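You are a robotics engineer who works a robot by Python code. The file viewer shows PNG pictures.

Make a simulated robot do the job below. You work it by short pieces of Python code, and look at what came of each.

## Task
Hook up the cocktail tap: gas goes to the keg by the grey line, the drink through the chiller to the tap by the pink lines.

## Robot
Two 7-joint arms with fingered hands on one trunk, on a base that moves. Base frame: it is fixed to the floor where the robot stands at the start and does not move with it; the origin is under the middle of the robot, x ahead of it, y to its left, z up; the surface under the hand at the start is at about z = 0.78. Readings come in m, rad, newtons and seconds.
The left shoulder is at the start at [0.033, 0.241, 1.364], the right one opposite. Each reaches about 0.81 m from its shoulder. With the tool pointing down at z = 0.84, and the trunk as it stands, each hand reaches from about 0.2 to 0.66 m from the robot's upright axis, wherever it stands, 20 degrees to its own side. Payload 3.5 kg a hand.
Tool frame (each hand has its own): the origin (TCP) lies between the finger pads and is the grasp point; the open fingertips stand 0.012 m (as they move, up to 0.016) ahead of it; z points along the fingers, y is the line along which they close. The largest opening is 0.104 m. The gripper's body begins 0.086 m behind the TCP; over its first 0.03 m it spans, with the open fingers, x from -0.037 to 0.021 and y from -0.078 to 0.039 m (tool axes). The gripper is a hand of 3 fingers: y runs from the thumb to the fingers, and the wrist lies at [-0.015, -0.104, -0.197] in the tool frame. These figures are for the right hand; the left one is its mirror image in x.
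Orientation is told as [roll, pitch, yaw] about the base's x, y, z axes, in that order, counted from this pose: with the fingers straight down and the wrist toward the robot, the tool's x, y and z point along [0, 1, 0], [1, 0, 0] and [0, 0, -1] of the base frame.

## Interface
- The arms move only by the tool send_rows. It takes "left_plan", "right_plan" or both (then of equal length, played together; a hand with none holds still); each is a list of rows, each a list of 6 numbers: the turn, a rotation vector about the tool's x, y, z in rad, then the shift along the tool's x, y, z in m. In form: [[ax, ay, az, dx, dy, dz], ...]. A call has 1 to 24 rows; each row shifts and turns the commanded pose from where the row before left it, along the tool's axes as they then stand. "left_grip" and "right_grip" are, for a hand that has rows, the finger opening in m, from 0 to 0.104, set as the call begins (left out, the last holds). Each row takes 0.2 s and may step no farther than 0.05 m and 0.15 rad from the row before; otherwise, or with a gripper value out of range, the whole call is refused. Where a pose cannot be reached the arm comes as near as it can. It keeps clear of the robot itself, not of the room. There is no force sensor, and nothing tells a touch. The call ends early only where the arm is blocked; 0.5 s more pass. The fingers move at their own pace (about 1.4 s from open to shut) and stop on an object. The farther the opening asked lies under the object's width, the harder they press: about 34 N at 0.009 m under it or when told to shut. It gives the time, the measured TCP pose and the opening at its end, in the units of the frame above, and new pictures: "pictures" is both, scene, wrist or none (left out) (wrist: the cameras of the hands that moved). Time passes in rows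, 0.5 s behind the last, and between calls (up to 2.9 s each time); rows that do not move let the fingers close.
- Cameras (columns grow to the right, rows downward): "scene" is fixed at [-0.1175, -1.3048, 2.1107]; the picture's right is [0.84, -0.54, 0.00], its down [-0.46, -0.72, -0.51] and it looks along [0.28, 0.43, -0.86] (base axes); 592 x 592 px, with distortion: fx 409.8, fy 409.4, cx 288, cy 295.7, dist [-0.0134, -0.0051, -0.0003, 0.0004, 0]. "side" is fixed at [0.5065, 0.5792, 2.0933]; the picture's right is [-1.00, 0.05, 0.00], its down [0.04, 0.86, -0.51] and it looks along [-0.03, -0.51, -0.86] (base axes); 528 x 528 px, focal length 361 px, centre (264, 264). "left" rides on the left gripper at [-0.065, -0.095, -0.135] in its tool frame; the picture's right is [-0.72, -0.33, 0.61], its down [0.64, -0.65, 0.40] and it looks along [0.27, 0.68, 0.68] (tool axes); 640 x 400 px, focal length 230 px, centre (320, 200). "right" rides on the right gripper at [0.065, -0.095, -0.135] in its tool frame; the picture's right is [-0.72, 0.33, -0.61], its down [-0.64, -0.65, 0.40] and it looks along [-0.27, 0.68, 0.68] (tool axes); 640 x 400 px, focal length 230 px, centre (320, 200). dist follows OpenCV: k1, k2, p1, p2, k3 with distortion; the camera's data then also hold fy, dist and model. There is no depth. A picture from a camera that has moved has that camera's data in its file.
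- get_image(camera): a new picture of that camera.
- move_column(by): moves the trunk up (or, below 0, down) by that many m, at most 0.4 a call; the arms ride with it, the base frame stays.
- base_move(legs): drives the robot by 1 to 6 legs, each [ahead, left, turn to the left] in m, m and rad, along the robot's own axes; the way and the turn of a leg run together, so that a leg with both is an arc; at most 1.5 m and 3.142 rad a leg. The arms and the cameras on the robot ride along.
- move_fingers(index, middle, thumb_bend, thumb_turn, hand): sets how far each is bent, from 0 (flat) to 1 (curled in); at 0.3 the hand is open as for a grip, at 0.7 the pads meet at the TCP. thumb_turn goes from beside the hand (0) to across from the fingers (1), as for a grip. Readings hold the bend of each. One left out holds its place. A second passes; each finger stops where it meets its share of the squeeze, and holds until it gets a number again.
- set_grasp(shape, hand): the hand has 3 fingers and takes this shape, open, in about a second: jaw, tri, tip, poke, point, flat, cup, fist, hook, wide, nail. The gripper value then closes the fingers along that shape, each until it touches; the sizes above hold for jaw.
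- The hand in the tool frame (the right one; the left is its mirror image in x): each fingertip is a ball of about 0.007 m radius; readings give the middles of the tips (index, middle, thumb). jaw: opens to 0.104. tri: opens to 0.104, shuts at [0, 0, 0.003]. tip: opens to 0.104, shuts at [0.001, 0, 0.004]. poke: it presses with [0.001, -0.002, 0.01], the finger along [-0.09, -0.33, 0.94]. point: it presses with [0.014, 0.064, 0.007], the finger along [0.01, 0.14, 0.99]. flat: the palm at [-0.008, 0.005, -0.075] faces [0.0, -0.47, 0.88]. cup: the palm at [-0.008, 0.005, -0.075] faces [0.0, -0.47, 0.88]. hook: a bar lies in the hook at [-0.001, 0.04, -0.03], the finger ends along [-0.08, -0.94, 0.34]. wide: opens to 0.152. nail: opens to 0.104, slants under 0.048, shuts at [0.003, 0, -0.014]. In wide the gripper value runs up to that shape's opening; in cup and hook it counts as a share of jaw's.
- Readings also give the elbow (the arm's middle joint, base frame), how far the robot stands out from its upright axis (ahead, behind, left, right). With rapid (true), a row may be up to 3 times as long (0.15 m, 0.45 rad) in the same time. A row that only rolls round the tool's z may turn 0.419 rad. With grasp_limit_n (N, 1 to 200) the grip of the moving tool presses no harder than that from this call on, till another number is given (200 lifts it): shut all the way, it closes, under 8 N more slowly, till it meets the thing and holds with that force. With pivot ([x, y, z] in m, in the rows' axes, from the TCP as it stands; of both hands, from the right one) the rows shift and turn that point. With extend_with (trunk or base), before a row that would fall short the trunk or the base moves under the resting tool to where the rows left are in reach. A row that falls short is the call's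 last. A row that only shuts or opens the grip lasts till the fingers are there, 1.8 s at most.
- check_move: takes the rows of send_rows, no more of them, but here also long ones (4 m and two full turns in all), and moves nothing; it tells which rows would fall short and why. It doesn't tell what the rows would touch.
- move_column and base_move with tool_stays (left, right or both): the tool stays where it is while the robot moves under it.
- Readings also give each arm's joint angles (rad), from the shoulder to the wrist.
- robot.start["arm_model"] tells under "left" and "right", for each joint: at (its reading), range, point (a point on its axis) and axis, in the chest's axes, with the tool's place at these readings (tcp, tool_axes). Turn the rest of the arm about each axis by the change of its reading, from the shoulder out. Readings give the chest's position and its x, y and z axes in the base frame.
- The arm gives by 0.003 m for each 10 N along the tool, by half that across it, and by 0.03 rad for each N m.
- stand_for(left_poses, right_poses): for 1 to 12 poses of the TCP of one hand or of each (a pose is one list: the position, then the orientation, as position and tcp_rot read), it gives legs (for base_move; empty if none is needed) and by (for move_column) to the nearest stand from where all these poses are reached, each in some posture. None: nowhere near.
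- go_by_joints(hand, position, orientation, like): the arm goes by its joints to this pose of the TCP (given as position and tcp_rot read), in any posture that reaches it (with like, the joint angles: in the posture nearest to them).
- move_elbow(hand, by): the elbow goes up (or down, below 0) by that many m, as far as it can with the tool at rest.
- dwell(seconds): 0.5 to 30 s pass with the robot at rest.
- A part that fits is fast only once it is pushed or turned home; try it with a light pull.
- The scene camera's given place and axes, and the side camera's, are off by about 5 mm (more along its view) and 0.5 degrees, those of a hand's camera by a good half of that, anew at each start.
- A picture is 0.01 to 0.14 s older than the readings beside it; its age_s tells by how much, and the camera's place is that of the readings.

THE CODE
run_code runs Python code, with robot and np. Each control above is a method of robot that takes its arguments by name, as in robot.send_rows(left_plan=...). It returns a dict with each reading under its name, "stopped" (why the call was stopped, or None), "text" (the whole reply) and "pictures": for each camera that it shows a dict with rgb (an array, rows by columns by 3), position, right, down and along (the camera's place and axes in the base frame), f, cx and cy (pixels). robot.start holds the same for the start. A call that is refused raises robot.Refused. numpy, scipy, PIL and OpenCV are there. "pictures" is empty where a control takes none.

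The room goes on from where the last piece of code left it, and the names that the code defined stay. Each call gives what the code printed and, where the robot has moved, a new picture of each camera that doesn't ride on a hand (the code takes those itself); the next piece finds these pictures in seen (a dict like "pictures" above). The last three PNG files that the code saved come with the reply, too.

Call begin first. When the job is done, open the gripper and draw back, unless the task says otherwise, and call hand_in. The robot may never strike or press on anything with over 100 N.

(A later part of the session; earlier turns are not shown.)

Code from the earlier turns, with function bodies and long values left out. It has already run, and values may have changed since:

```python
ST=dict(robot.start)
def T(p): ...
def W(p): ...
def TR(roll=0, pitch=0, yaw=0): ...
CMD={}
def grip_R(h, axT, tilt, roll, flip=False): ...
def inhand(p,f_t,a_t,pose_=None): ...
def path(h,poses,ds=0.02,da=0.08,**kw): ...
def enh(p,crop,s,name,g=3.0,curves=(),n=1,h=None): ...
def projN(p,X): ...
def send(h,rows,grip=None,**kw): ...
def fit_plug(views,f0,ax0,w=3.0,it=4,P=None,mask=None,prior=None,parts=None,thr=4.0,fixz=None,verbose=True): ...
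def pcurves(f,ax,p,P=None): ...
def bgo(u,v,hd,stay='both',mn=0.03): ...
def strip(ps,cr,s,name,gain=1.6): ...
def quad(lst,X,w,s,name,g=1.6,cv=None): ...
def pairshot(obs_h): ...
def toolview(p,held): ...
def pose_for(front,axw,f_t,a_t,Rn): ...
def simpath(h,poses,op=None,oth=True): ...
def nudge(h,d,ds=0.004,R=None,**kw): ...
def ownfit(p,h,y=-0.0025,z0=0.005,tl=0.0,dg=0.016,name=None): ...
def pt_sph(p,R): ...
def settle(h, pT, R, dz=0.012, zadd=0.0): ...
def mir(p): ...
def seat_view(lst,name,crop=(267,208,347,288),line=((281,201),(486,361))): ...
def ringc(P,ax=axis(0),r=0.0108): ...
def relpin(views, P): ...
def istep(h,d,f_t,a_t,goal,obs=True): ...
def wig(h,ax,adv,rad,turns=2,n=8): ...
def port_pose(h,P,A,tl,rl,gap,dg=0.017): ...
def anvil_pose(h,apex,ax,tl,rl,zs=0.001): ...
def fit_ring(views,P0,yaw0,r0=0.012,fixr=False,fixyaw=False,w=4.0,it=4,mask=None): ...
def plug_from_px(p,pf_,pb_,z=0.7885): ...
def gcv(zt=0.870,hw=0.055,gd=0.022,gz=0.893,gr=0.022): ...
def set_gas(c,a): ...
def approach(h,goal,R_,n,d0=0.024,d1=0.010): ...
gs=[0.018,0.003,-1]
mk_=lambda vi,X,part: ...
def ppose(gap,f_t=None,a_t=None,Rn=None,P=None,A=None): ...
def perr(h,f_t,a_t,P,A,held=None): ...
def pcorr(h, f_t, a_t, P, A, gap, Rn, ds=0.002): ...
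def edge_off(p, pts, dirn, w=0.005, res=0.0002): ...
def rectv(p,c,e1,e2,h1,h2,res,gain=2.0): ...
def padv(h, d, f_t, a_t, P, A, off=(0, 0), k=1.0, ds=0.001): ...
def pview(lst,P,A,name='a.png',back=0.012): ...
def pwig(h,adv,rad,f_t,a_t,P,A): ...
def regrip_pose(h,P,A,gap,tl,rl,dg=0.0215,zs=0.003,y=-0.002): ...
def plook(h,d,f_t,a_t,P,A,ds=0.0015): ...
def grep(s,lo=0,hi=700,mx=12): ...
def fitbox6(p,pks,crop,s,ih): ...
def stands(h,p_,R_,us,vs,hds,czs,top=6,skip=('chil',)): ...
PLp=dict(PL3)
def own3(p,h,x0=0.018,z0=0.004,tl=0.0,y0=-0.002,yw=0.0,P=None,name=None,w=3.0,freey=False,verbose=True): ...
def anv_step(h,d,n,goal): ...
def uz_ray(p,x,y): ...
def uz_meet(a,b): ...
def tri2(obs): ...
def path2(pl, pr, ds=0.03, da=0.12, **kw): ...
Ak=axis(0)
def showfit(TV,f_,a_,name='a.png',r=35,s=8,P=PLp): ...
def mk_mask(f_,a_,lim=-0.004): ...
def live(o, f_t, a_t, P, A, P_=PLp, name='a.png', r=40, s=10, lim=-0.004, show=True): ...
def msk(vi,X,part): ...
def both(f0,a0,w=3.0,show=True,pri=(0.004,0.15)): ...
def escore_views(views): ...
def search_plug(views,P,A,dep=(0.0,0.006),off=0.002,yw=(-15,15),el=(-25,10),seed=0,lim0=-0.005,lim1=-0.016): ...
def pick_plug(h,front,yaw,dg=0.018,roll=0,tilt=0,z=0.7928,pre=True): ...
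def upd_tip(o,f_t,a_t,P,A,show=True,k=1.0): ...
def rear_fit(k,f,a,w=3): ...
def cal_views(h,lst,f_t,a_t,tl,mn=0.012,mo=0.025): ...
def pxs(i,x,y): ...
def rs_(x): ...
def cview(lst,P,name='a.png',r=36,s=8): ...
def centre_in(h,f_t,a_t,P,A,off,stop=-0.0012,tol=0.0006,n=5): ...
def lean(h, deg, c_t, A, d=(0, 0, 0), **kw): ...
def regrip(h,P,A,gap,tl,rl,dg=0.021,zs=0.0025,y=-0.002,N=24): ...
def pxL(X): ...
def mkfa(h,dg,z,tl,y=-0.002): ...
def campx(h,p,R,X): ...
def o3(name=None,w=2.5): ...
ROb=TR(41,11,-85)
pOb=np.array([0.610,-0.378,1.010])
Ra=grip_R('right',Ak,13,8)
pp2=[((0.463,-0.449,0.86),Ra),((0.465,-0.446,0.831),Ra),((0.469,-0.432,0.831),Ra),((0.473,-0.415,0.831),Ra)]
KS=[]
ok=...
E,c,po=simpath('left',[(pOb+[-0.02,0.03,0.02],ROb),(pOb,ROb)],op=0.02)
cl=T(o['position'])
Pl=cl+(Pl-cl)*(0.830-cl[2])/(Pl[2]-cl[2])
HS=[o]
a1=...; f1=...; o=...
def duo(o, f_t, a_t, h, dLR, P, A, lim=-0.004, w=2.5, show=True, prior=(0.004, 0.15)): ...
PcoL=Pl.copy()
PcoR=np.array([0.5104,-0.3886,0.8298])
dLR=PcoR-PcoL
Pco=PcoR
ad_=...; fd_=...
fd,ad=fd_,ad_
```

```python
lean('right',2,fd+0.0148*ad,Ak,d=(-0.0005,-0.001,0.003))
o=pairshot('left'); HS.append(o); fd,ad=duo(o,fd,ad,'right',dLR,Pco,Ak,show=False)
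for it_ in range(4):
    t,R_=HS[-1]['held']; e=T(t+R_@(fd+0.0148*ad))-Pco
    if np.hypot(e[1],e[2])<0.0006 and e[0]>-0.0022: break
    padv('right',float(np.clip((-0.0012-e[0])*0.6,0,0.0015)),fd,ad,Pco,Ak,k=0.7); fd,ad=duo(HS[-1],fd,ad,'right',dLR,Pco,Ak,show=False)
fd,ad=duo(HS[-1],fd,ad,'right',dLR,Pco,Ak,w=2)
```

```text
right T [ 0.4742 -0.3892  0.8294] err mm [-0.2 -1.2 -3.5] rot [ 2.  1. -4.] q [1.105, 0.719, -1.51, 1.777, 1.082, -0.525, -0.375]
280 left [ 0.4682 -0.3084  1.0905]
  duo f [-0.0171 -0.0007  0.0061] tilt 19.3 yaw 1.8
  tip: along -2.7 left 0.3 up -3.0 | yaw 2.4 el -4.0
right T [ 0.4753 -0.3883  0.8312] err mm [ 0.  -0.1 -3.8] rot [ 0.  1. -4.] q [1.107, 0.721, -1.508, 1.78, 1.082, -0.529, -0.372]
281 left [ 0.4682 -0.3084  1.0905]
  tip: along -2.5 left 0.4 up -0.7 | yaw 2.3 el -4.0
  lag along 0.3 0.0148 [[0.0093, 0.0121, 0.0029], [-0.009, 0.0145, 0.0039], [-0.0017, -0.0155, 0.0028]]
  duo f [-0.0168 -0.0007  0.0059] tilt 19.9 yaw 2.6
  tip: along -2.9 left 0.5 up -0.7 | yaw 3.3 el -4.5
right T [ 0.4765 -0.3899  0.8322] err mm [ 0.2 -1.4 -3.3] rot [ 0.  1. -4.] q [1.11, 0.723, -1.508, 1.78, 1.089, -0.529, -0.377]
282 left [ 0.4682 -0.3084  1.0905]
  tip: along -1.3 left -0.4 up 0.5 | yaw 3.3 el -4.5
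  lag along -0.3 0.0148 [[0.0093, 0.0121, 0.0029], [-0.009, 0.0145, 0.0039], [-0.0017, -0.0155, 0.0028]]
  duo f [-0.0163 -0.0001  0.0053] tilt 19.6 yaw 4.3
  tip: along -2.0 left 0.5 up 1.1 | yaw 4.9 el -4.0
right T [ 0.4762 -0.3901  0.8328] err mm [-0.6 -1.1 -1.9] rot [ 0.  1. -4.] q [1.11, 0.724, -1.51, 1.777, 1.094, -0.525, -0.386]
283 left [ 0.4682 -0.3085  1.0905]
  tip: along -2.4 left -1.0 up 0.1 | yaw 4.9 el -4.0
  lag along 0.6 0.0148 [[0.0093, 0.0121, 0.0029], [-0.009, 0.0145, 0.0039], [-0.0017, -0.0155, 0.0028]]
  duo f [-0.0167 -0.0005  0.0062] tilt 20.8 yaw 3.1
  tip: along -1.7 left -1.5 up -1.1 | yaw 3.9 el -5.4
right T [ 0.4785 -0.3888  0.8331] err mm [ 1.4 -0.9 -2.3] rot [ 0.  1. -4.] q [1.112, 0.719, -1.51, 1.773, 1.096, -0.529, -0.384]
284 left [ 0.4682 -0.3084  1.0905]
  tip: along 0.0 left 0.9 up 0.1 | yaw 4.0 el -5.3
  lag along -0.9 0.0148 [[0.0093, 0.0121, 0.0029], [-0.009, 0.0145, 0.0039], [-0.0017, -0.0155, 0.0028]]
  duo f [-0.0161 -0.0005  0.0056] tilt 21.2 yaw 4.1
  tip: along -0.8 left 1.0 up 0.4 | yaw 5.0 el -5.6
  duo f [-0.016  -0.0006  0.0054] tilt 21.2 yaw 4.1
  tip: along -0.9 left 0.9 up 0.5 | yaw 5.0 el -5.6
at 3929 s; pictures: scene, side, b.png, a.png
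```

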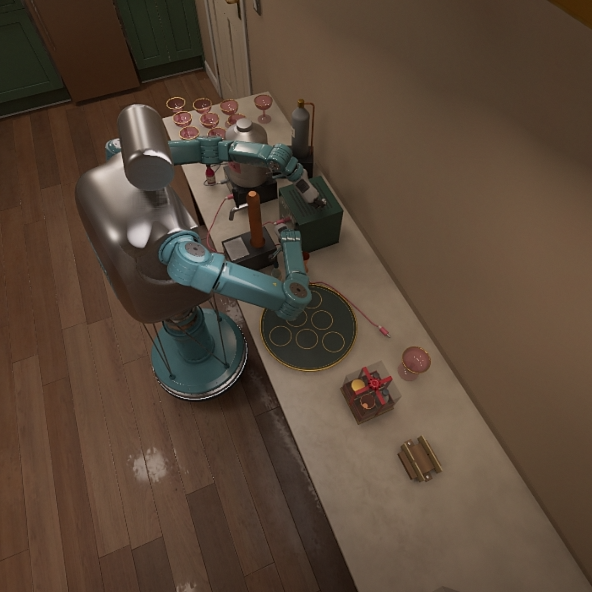

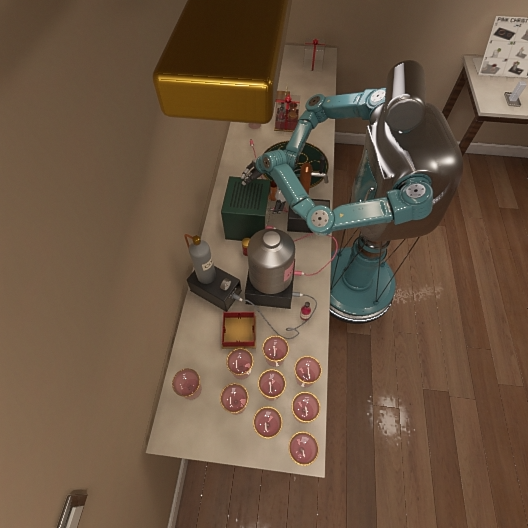

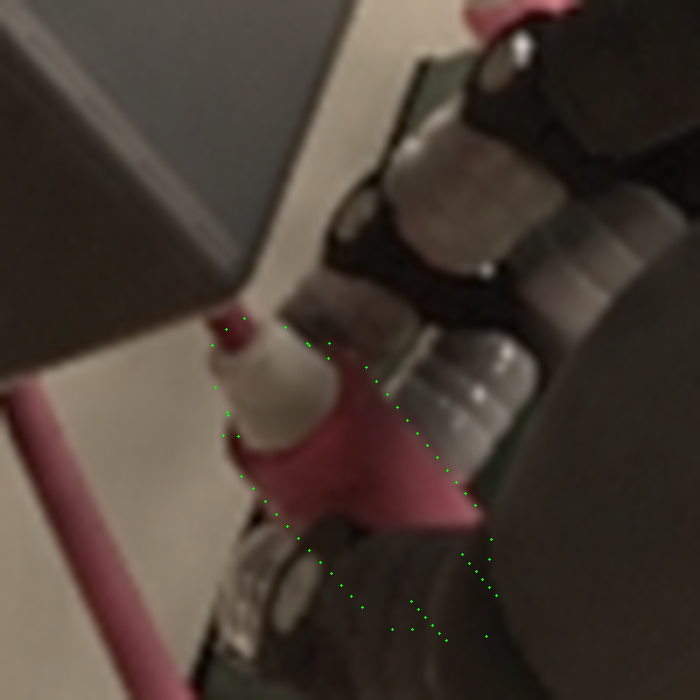

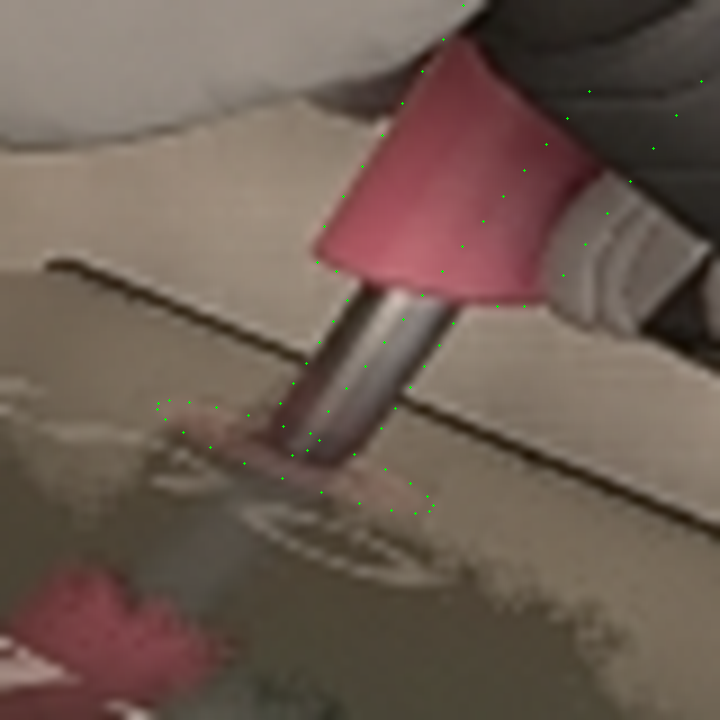

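```python
for it_ in range(3):
    nudge('right',np.array([0.0016,-0.0004 if it_==0 else 0,-0.0003]),ds=0.001); o=pairshot('left'); HS.append(o)
    fd,ad=duo(o,fd,ad,'right',dLR,Pco,Ak,show=False); print('  lag',((T(CMD['right'][0])-T(o['held'][0]))*1000).round(1),ST['right_opening'])
    if np.degrees(np.arcsin(ad[2]))>24.5: break
fd,ad=duo(HS[-1],fd,ad,'right',dLR,Pco,Ak,w=2)
```

```text
right T [ 0.4802 -0.3904  0.8321] err mm [ 1.5 -2.1 -3. ] rot [ 2.  3. -3.] q [1.115, 0.719, -1.511, 1.765, 1.114, -0.524, -0.398]
285 left [ 0.4682 -0.3084  1.0905]
  duo f [-0.0165  0.      0.0058] tilt 19.8 yaw 4.0
  tip: along 1.5 left -0.1 up -0.1 | yaw 4.7 el -4.3
  lag [-1.1  1.8  3. ] 0.0149
right T [ 0.4808 -0.3907  0.8322] err mm [ 0.5 -2.4 -2.6] rot [ 0.  1. -4.] q [1.117, 0.719, -1.511, 1.763, 1.117, -0.524, -0.401]
286 left [ 0.4681 -0.3083  1.0906]
  duo f [-0.0166 -0.      0.0058] tilt 17.8 yaw 3.3
  tip: along 1.6 left 0.2 up 1.7 | yaw 3.7 el -2.4
  lag [0.6 1.3 1.4] 0.0131
right T [ 0.4796 -0.3894  0.8333] err mm [-2.3 -1.1 -1.2] rot [ 0.  1. -4.] q [1.117, 0.717, -1.513, 1.761, 1.119, -0.522, -0.405]
287 left [ 0.4681 -0.3084  1.0906]
  duo f [-0.0168 -0.0002  0.0055] tilt 16.8 yaw 2.9
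  tip: along 2.0 left 0.0 up 1.9 | yaw 3.2 el -1.4
  lag [2.  1.1 1.5] 0.013
  duo f [-0.0169 -0.0001  0.0055] tilt 16.7 yaw 2.8
  tip: along 2.0 left 0.1 up 1.9 | yaw 3.2 el -1.3
at 3932 s; pictures: scene, side, b.png, a.png
```

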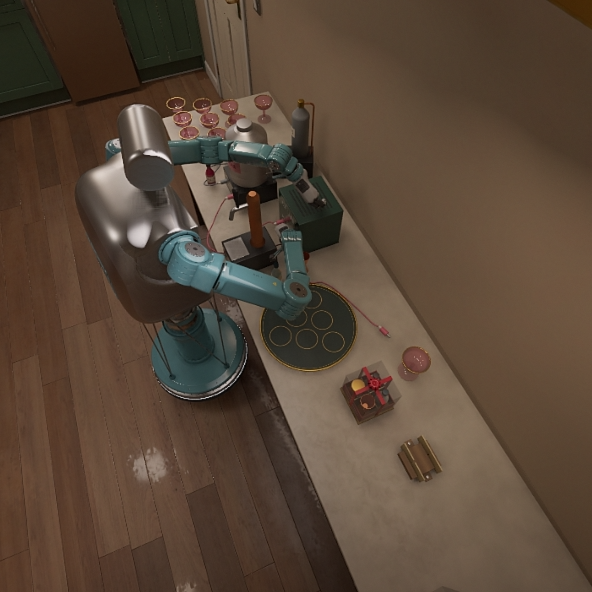

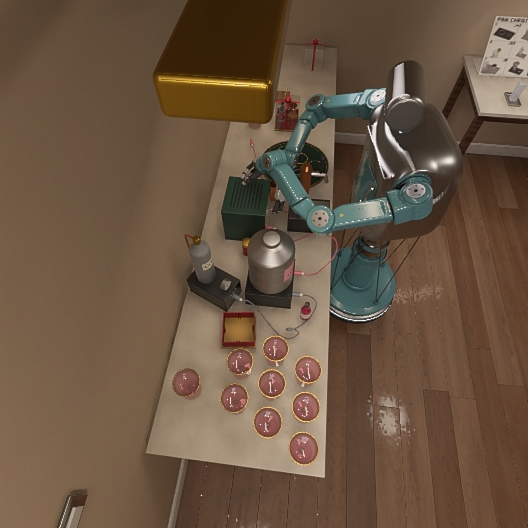

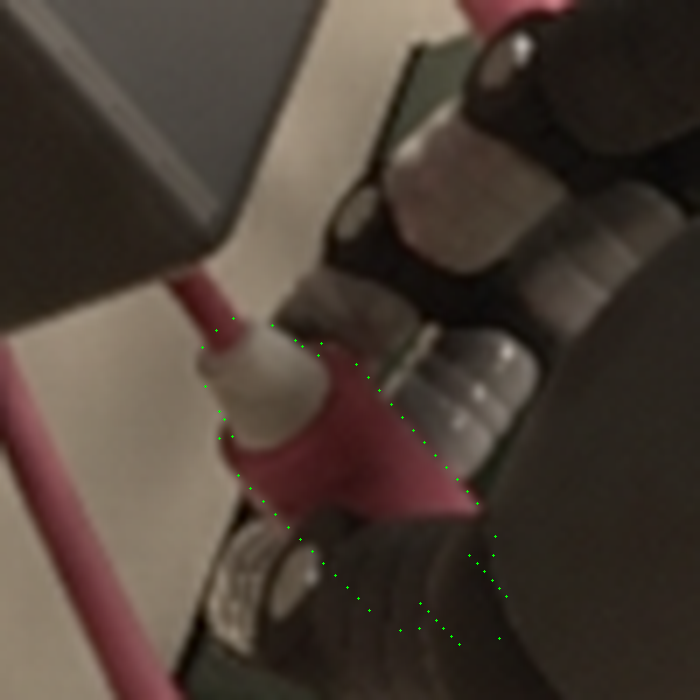

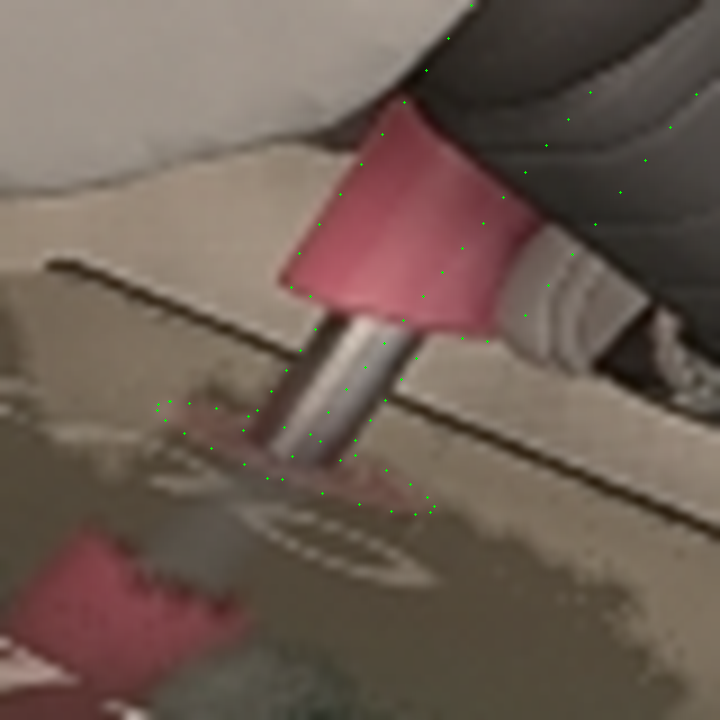

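```python
def rep(show=False):
    global fd,ad
    fd,ad=duo(HS[-1],fd,ad,'right',dLR,Pco,Ak,show=show,w=2.5)
send('right',[[0]*6]*2,grip=0.0,grasp_limit_n=9)
pwig('right',0.003,0.001,fd,ad,Pco,Ak); rep()
if np.degrees(np.arcsin(ad[2]))<24:
    pwig('right',0.002,0.001,fd,ad,Pco,Ak)
rep(True)
```

```text
right T [ 0.4826 -0.3889  0.832 ] err mm [-2.3 -0.6 -2.5] rot [ 0.  1. -2.] q [1.122, 0.712, -1.513, 1.747, 1.138, -0.52, -0.422]
288 left [ 0.4679 -0.3084  1.0907]
  tip: along 5.1 left 0.9 up 0.9 | yaw 3.2 el -1.4
  lag along 1.9 left 0.3 up 2.5 0.0129 [[0.0078, 0.0118, 0.004], [-0.0089, 0.0129, 0.004], [0.0001, -0.0141, 0.0031]]
  duo f [-0.0162 -0.0005  0.0052] tilt 17.7 yaw 2.0
  tip: along 4.4 left 0.3 up 0.6 | yaw 2.6 el -2.4
right T [ 0.4831 -0.3894  0.8319] err mm [-3.8 -1.1 -2.6] rot [ 0.  3. -1.] q [1.122, 0.712, -1.513, 1.744, 1.145, -0.52, -0.429]
289 left [ 0.4679 -0.3084  1.0907]
  tip: along 4.7 left -0.5 up 0.3 | yaw 2.5 el -2.5
  lag along 3.6 left 1.1 up 2.8 0.0111 [[0.0099, 0.0126, 0.0042], [-0.0084, 0.0136, 0.0043], [0.0001, -0.0141, 0.0031]]
  duo f [-0.0158 -0.0002  0.0052] tilt 16.3 yaw 2.6
  tip: along 4.4 left -0.1 up 0.6 | yaw 2.9 el -1.1
at 3941 s; pictures: scene, side, b.png, a.png
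```

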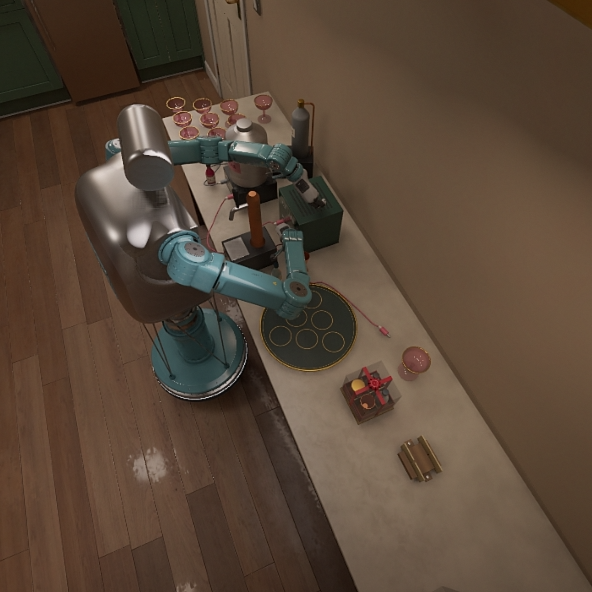

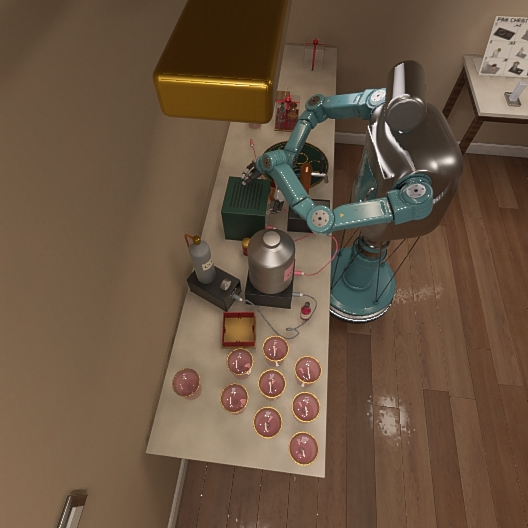

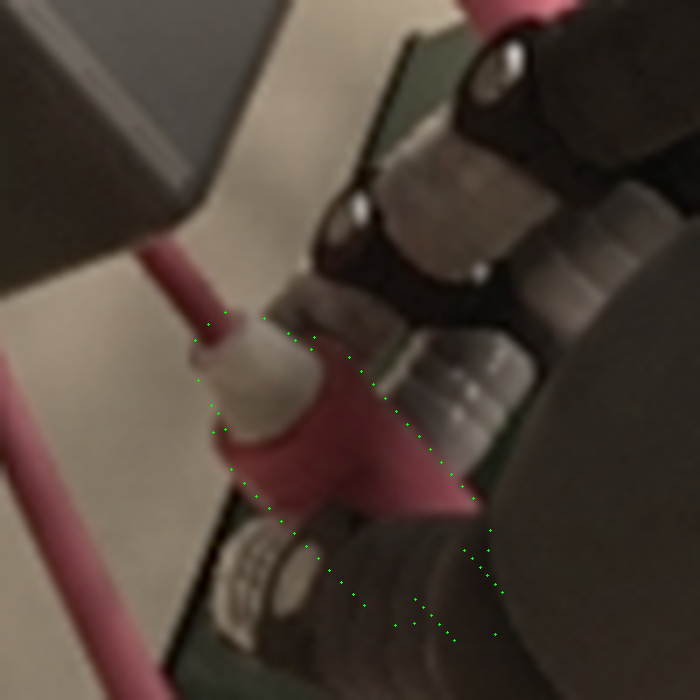

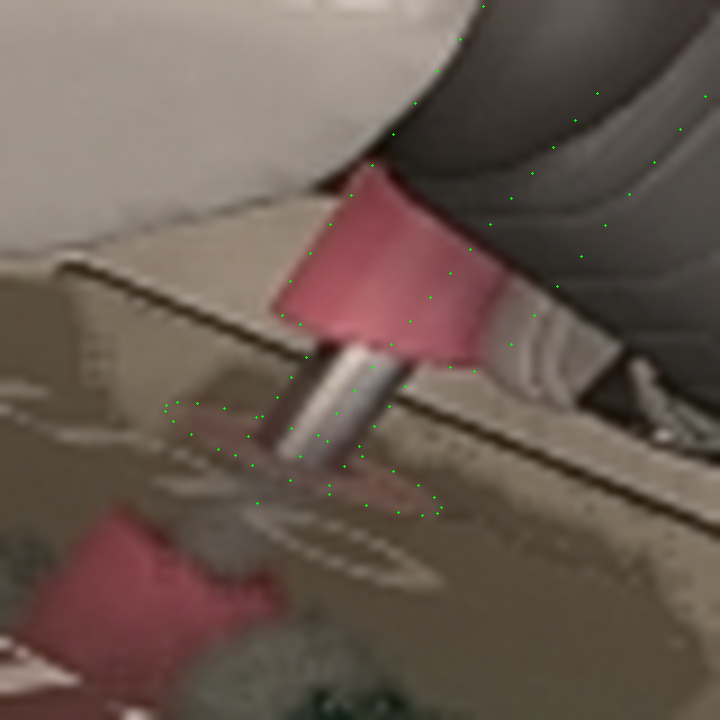

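```python
send('right',[[0]*6]*2,grip=0.0,grasp_limit_n=15)
nudge('right',[0,0.0006,-0.0005],ds=0.001)
pwig('right',0.0018,0.0017,fd,ad,Pco,Ak); rep()
l_=(T(CMD['right'][0])-T(HS[-1]['held'][0]))[0]
if np.degrees(np.arcsin(ad[2]))<24:
    pwig('right',float(np.clip(0.006-l_,0.0005,0.003)),0.0017,fd,ad,Pco,Ak)
rep(True)
```

```text
right T [ 0.4835 -0.3893  0.8326] err mm [-3.4 -1.6 -1.4] rot [ 0.  5. -1.] q [1.121, 0.71, -1.513, 1.738, 1.15, -0.518, -0.435]
right T [ 0.4859 -0.3877  0.8314] err mm [-2.8 -0.  -2.6] rot [-1.  1. -2.] q [1.145, 0.705, -1.543, 1.726, 1.161, -0.501, -0.431]
290 left [ 0.4678 -0.3084  1.0907]
  tip: along 7.6 left 0.7 up -0.1 | yaw 2.9 el -0.9
  lag along 2.1 left 0.8 up 3.1 0.0119 [[0.0085, 0.0108, 0.0048], [-0.0089, 0.0138, 0.0045], [-0.0011, -0.0139, 0.0031]]
  duo f [-0.0161 -0.0007  0.0042] tilt 17.0 yaw 2.7
  tip: along 7.6 left 0.2 up 0.7 | yaw 3.0 el -1.7
right T [ 0.4873 -0.3893  0.8307] err mm [-4.5 -1.6 -3.3] rot [-1.  3. -3.] q [1.145, 0.7, -1.541, 1.717, 1.171, -0.503, -0.442]
291 left [ 0.4664 -0.3104  1.0896]
  tip: along 8.8 left 0.2 up 0.5 | yaw 3.0 el -1.8
  lag along 3.9 left 0.8 up 3.1 0.0101 [[0.0097, 0.0113, 0.0038], [-0.0083, 0.0133, 0.0036], [0.0001, -0.0143, 0.0031]]
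  duo f [-0.0135 -0.0008  0.0037] tilt 20.9 yaw 6.9
  tip: along 6.0 left 1.4 up -0.5 | yaw 7.8 el -5.2
at 3951 s; pictures: scene, side, b.png, a.png
```

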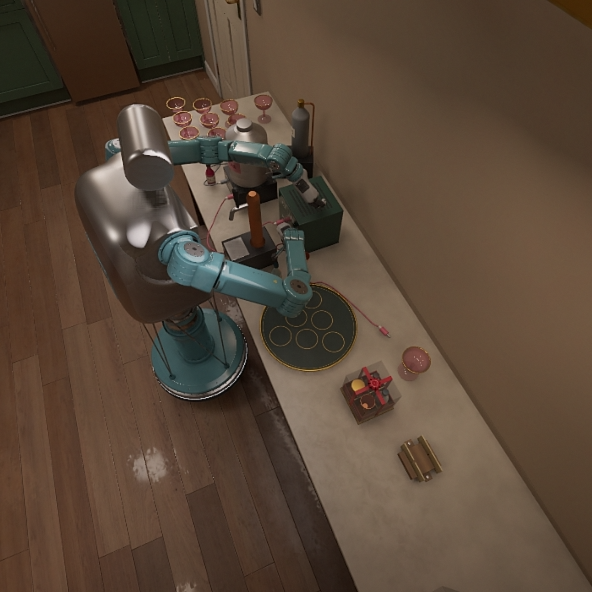

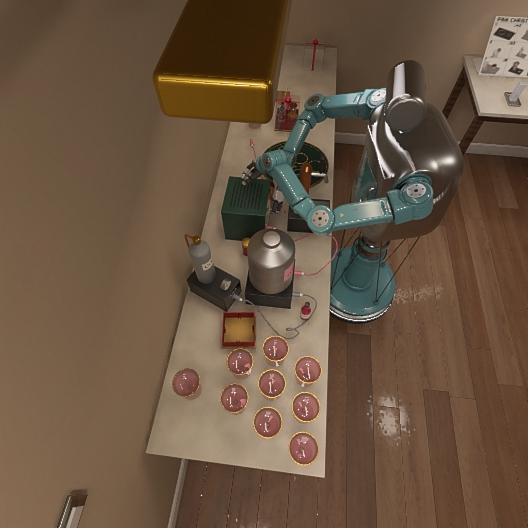

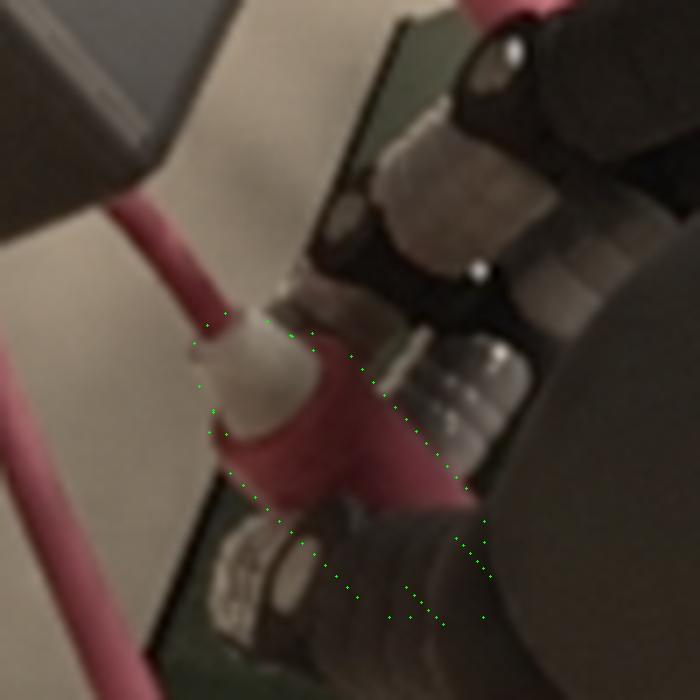

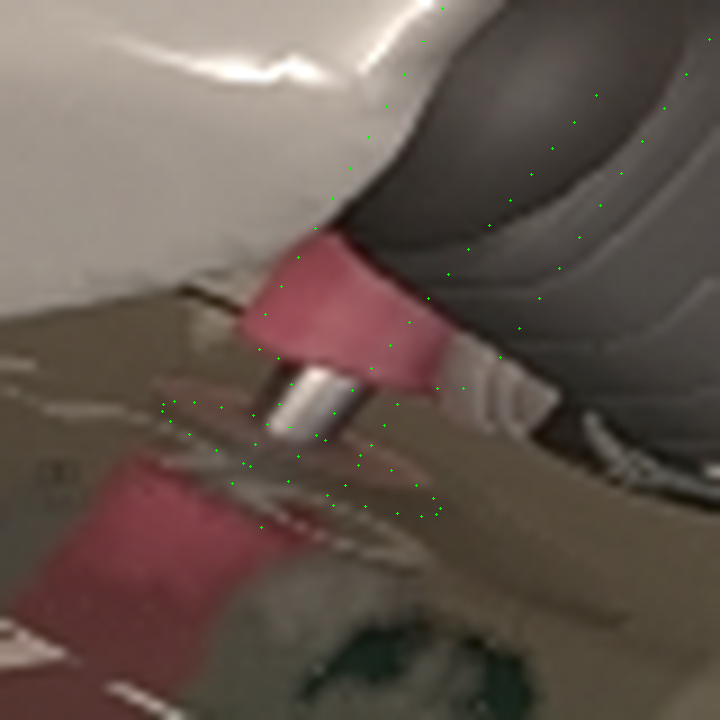

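```python
l_=T(CMD['right'][0])-T(HS[-1]['held'][0])
nudge('right',np.array([-l_[0]+0.0005,0,-0.001]),ds=0.001)
send('right',[[0]*6]*4,grip=0.030,grasp_limit_n=6)
o=pairshot('left'); HS.append(o)
Pl2,_=fit_ring([o],PcoL,0,fixr=True,fixyaw=True)
cview(HS[-3:],PcoL)
own3(o['own'],'right',0.016,0.0,15,P=PLp,w=3,name='b.png'); perr('right',*mkfa('right',*gs),Pco,Ak,o['held'])
for ro in (6,8):
    p_,R_=regrip_pose('right',Pco,Ak,0.0,15,ro)[:2] if False else pose_for(Pco,Ak,*mkfa('right',0.0205,0.0025,15,-0.001),grip_R('right',Ak,15,ro))
    simpath('right',[(p_-0.0055*Ak,R_),(p_,R_)],0.03)
```

```text
right T [ 0.4869 -0.3896  0.8306] err mm [-1.4 -1.9 -2.4] rot [ 1. -2. -4.] q [1.141, 0.703, -1.539, 1.723, 1.159, -0.501, -0.433]
292 left [ 0.4675 -0.3092  1.0894]
ring [ 0.4984 -0.3694  0.904 ] yaw 0.0 r 0.0120 n 11 mad 0.34
right dg 0.0150 z -0.0030 tilt 11.3 y -0.0020 n 27 mad 0.25
  tip: along 7.3 left -3.9 up 4.9 | yaw -0.5 el 3.7
sim right ikerr 0.0000 [(0.003, 'h:chil'), (0.025, 'a:chil'), (0.0255, 'h:sbottle'), (0.0278, 'h:jigger')] other 0.081 q [ 1.14  0.69 -1.53  1.75  1.1  -0.56 -0.37]
sim right ikerr 0.0000 [(0.0002, 'h:chil'), (0.0212, 'a:chil'), (0.0285, 'h:jigger'), (0.0288, 'h:sbottle')] other 0.077 q [ 1.15  0.69 -1.54  1.72  1.13 -0.55 -0.4 ]
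sim right ikerr 0.0000 [(0.003, 'h:chil'), (0.0235, 'h:sbottle'), (0.027, 'h:jigger'), (0.0275, 'a:chil')] other 0.084 q [ 1.13  0.71 -1.53  1.74  1.12 -0.51 -0.4 ]
sim right ikerr 0.0000 [(0.0002, 'h:chil'), (0.0248, 'a:chil'), (0.0249, 'h:sbottle'), (0.0269, 'h:jigger')] other 0.081 q [ 1.14  0.7  -1.54  1.72  1.16 -0.51 -0.43]
at 3954 s; pictures: scene, side, a.png, b.png
```

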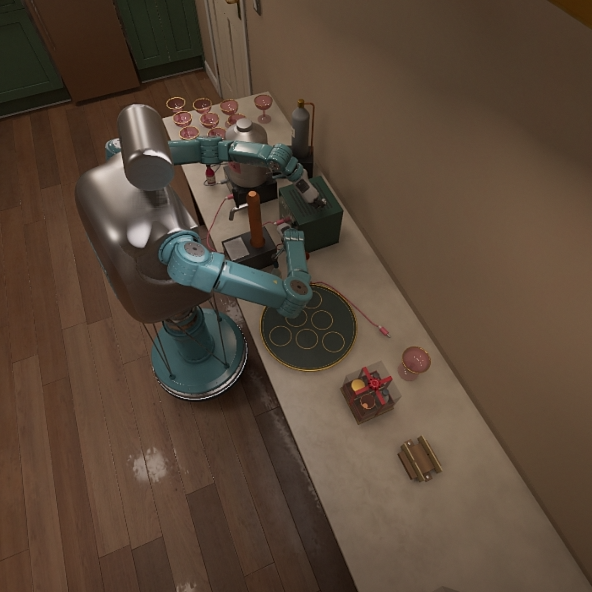

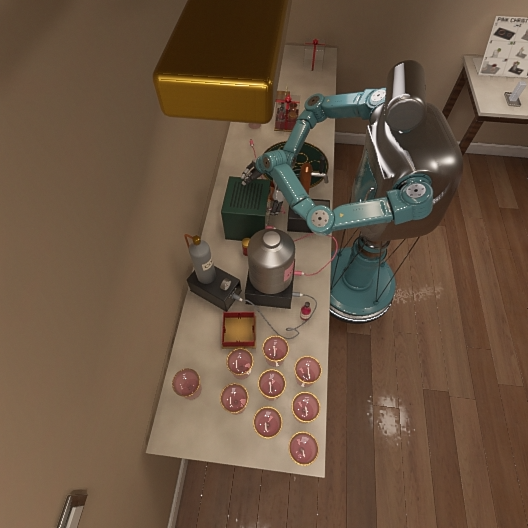

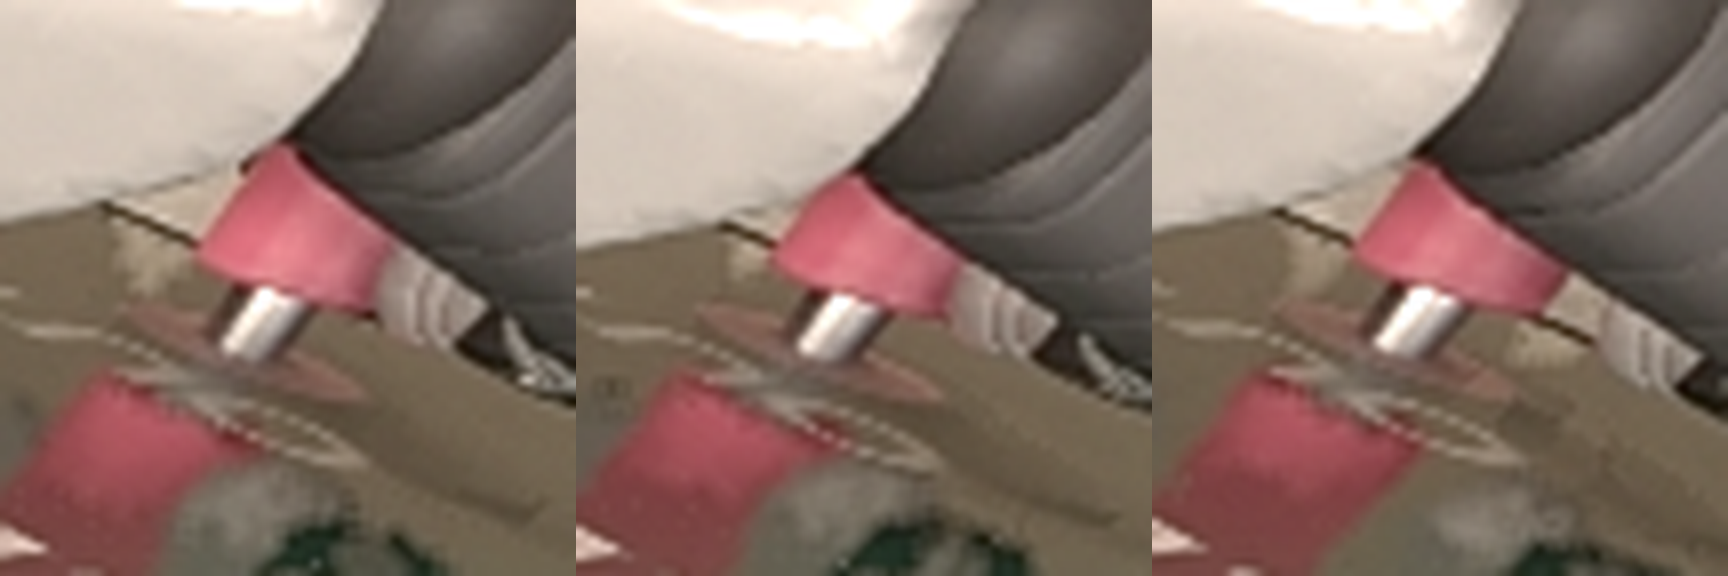

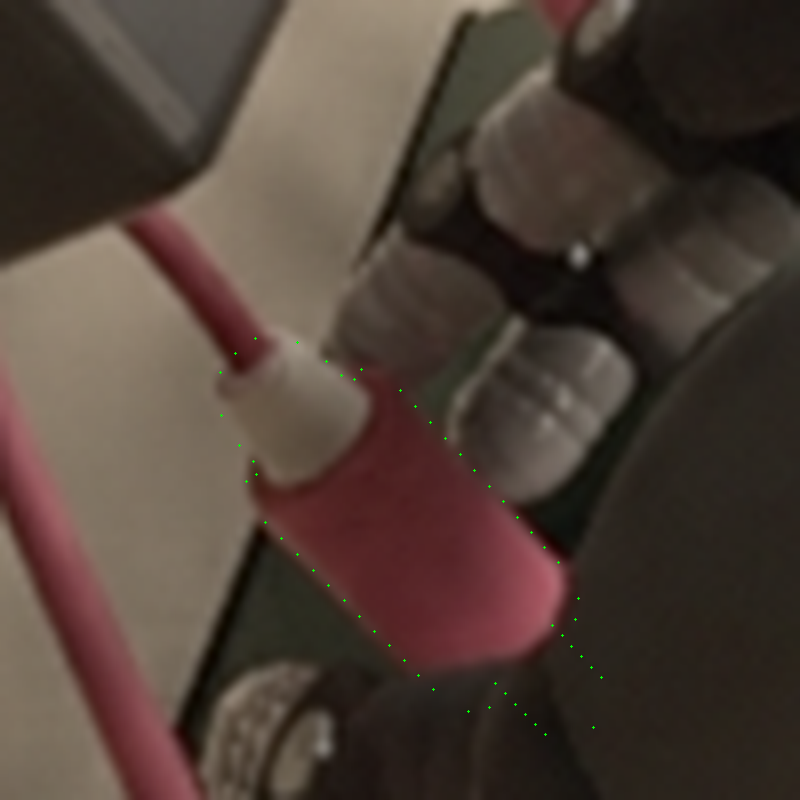

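```python
fP,aP=regrip('right',Pco,Ak,0.006,16,7,dg=0.021,zs=0.0025,y=-0.001,N=24)
o=pairshot('left'); HS.append(o)
pwig('right',0.0045,0.0018,fP,aP,Pco,Ak)
l_=(T(CMD['right'][0])-T(HS[-1]['held'][0]))[0]
pwig('right',float(np.clip(0.0075-l_,0.001,0.004)),0.002,fP,aP,Pco,Ak)
cview(HS[-3:],PcoL); own3(HS[-1]['own'],'right',0.020,0.001,15,P=PLp,w=3,name='b.png')
```

```text
[(0.0008, 'chil'), (0.0251, 'sbottle')]
right T [ 0.4795 -0.3868  0.8346] err mm [-0.7 -1.  -0.5] rot [ 0. -3. -2.] q [1.121, 0.707, -1.52, 1.778, 1.038, -0.543, -0.337]
off [-3.8  1.3  1.4]
right T [ 0.4831 -0.3881  0.8325] err mm [-0.2 -1.3 -1.5] rot [ 0. -3. -2.] q [1.126, 0.702, -1.525, 1.758, 1.061, -0.534, -0.36]
off [ 0.   0.4 -0.2]
free lag [0.6 0.7 1.9] dg 0.0217
0.0129 [[0.0082, 0.0124, 0.0033], [-0.0099, 0.0126, 0.003], [-0.0001, -0.0131, 0.0019]]
293 left [ 0.4675 -0.3093  1.0894]
right T [ 0.4838 -0.3874  0.8319] err mm [-4.  -0.6 -2.1] rot [ 0.  2. -0.] q [1.133, 0.7, -1.529, 1.749, 1.087, -0.531, -0.38]
294 left [ 0.4671 -0.3092  1.0897]
  tip: along 10.0 left -0.3 up -1.3 | yaw 0.1 el -0.3
  lag along 3.9 left 1.0 up 3.1 0.0125 [[0.0082, 0.0124, 0.0033], [-0.0089, 0.0128, 0.0036], [-0.0001, -0.0131, 0.0019]]
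right T [ 0.4849 -0.3877  0.8306] err mm [-6.5 -0.9 -3.4] rot [0. 4. 0.] q [1.131, 0.696, -1.527, 1.737, 1.101, -0.529, -0.396]
295 left [ 0.4668 -0.3092  1.0888]
  tip: along 11.6 left 0.2 up -1.4 | yaw 0.1 el -0.3
  lag along 5.9 left 0.6 up 3.1 0.0125 [[0.0082, 0.0124, 0.0033], [-0.0089, 0.0128, 0.0036], [-0.0001, -0.0131, 0.0019]]
right dg 0.0195 z -0.0020 tilt 17.8 y -0.0020 n 23 mad 0.15
at 3967 s; pictures: scene, side, a.png, b.png
```

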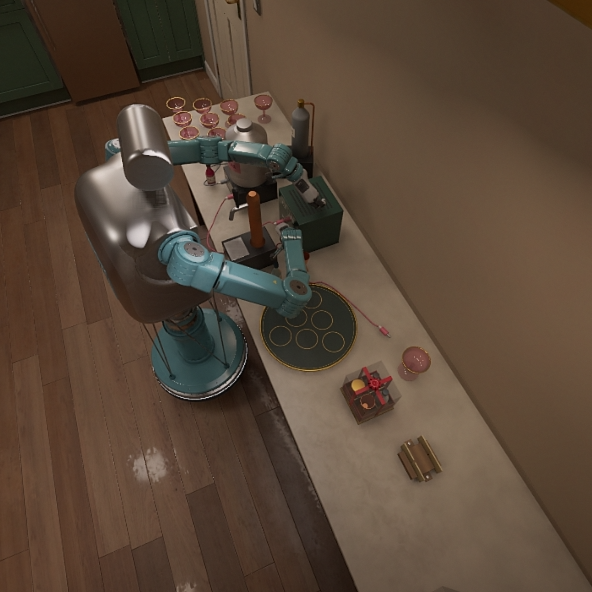

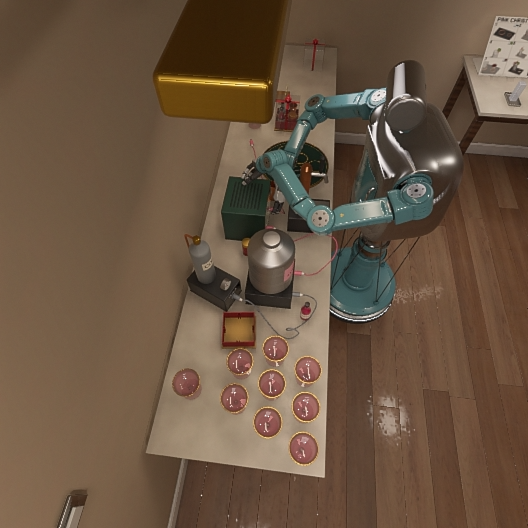

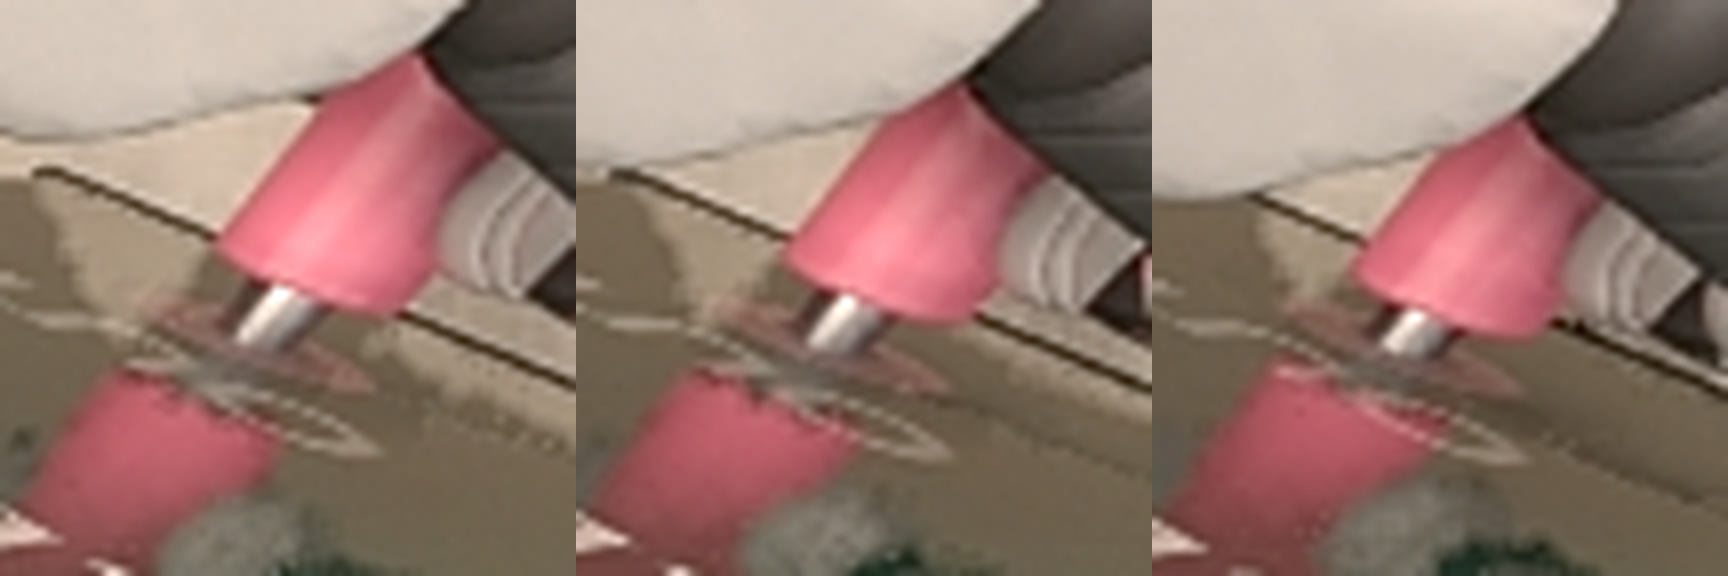

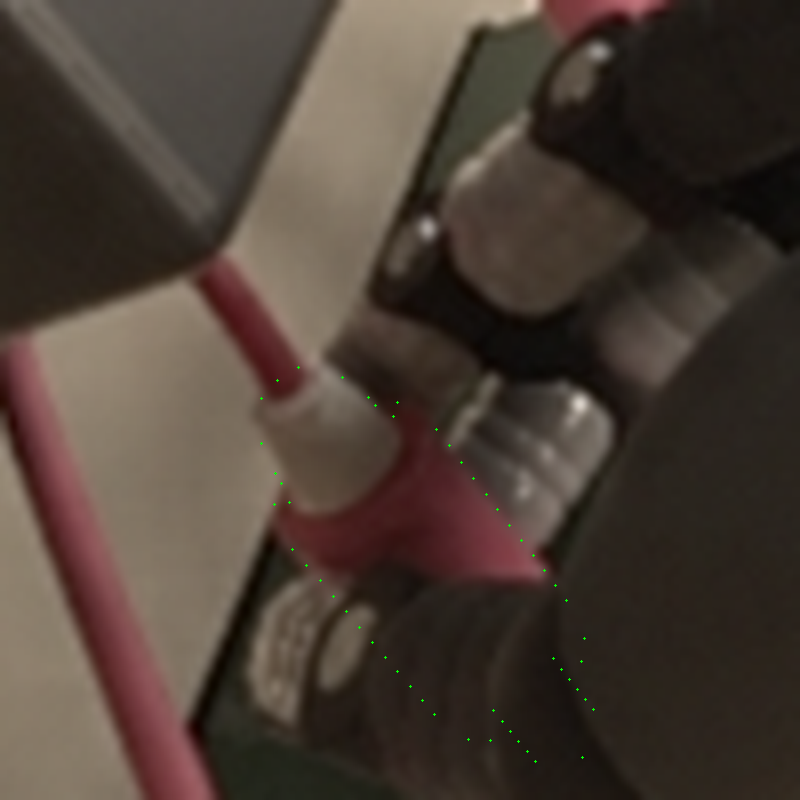

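```python
nudge('right',[0,0,0.0008],ds=0.001)
for it_ in range(2):
    l_=(T(CMD['right'][0])-T(HS[-1]['held'][0]))[0]
    e=pwig('right',float(np.clip(0.0085-l_,0.0005,0.003)),0.002,fP,aP,Pco,Ak)
cview(HS[-3:],PcoL); own3(HS[-1]['own'],'right',0.0195,-0.002,17,P=PLp,w=3,name='b.png')
```

```text
right T [ 0.485  -0.3879  0.831 ] err mm [-6.4 -1.1 -3.8] rot [0. 4. 0.] q [1.133, 0.698, -1.527, 1.738, 1.105, -0.529, -0.398]
right T [ 0.4862 -0.3872  0.8316] err mm [-7.8 -0.4 -3.2] rot [-5.  5.  4.] q [1.138, 0.693, -1.529, 1.728, 1.124, -0.534, -0.415]
296 left [ 0.4665 -0.3091  1.0889]
  tip: along 12.3 left 0.4 up -1.0 | yaw 0.4 el -0.5
  lag along 7.7 left 0.5 up 3.5 0.0114 [[0.0082, 0.0124, 0.0033], [-0.0089, 0.0122, 0.0044], [-0.0004, -0.0132, 0.0032]]
right T [ 0.4888 -0.3883  0.8322] err mm [-6.  -1.6 -2.6] rot [-5.  4.  2.] q [1.138, 0.689, -1.524, 1.721, 1.126, -0.536, -0.419]
297 left [ 0.4668 -0.3092  1.0888]
  tip: along 15.1 left -0.1 up -0.8 | yaw 0.2 el -0.4
  lag along 5.7 left 0.9 up 3.3 0.0113 [[0.0097, 0.0118, 0.0032], [-0.0063, 0.0128, 0.0028], [-0.0001, -0.0141, 0.0028]]
right dg 0.0187 z -0.0015 tilt 15.4 y -0.0020 n 23 mad 0.23
at 3976 s; pictures: scene, side, a.png, b.png
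```

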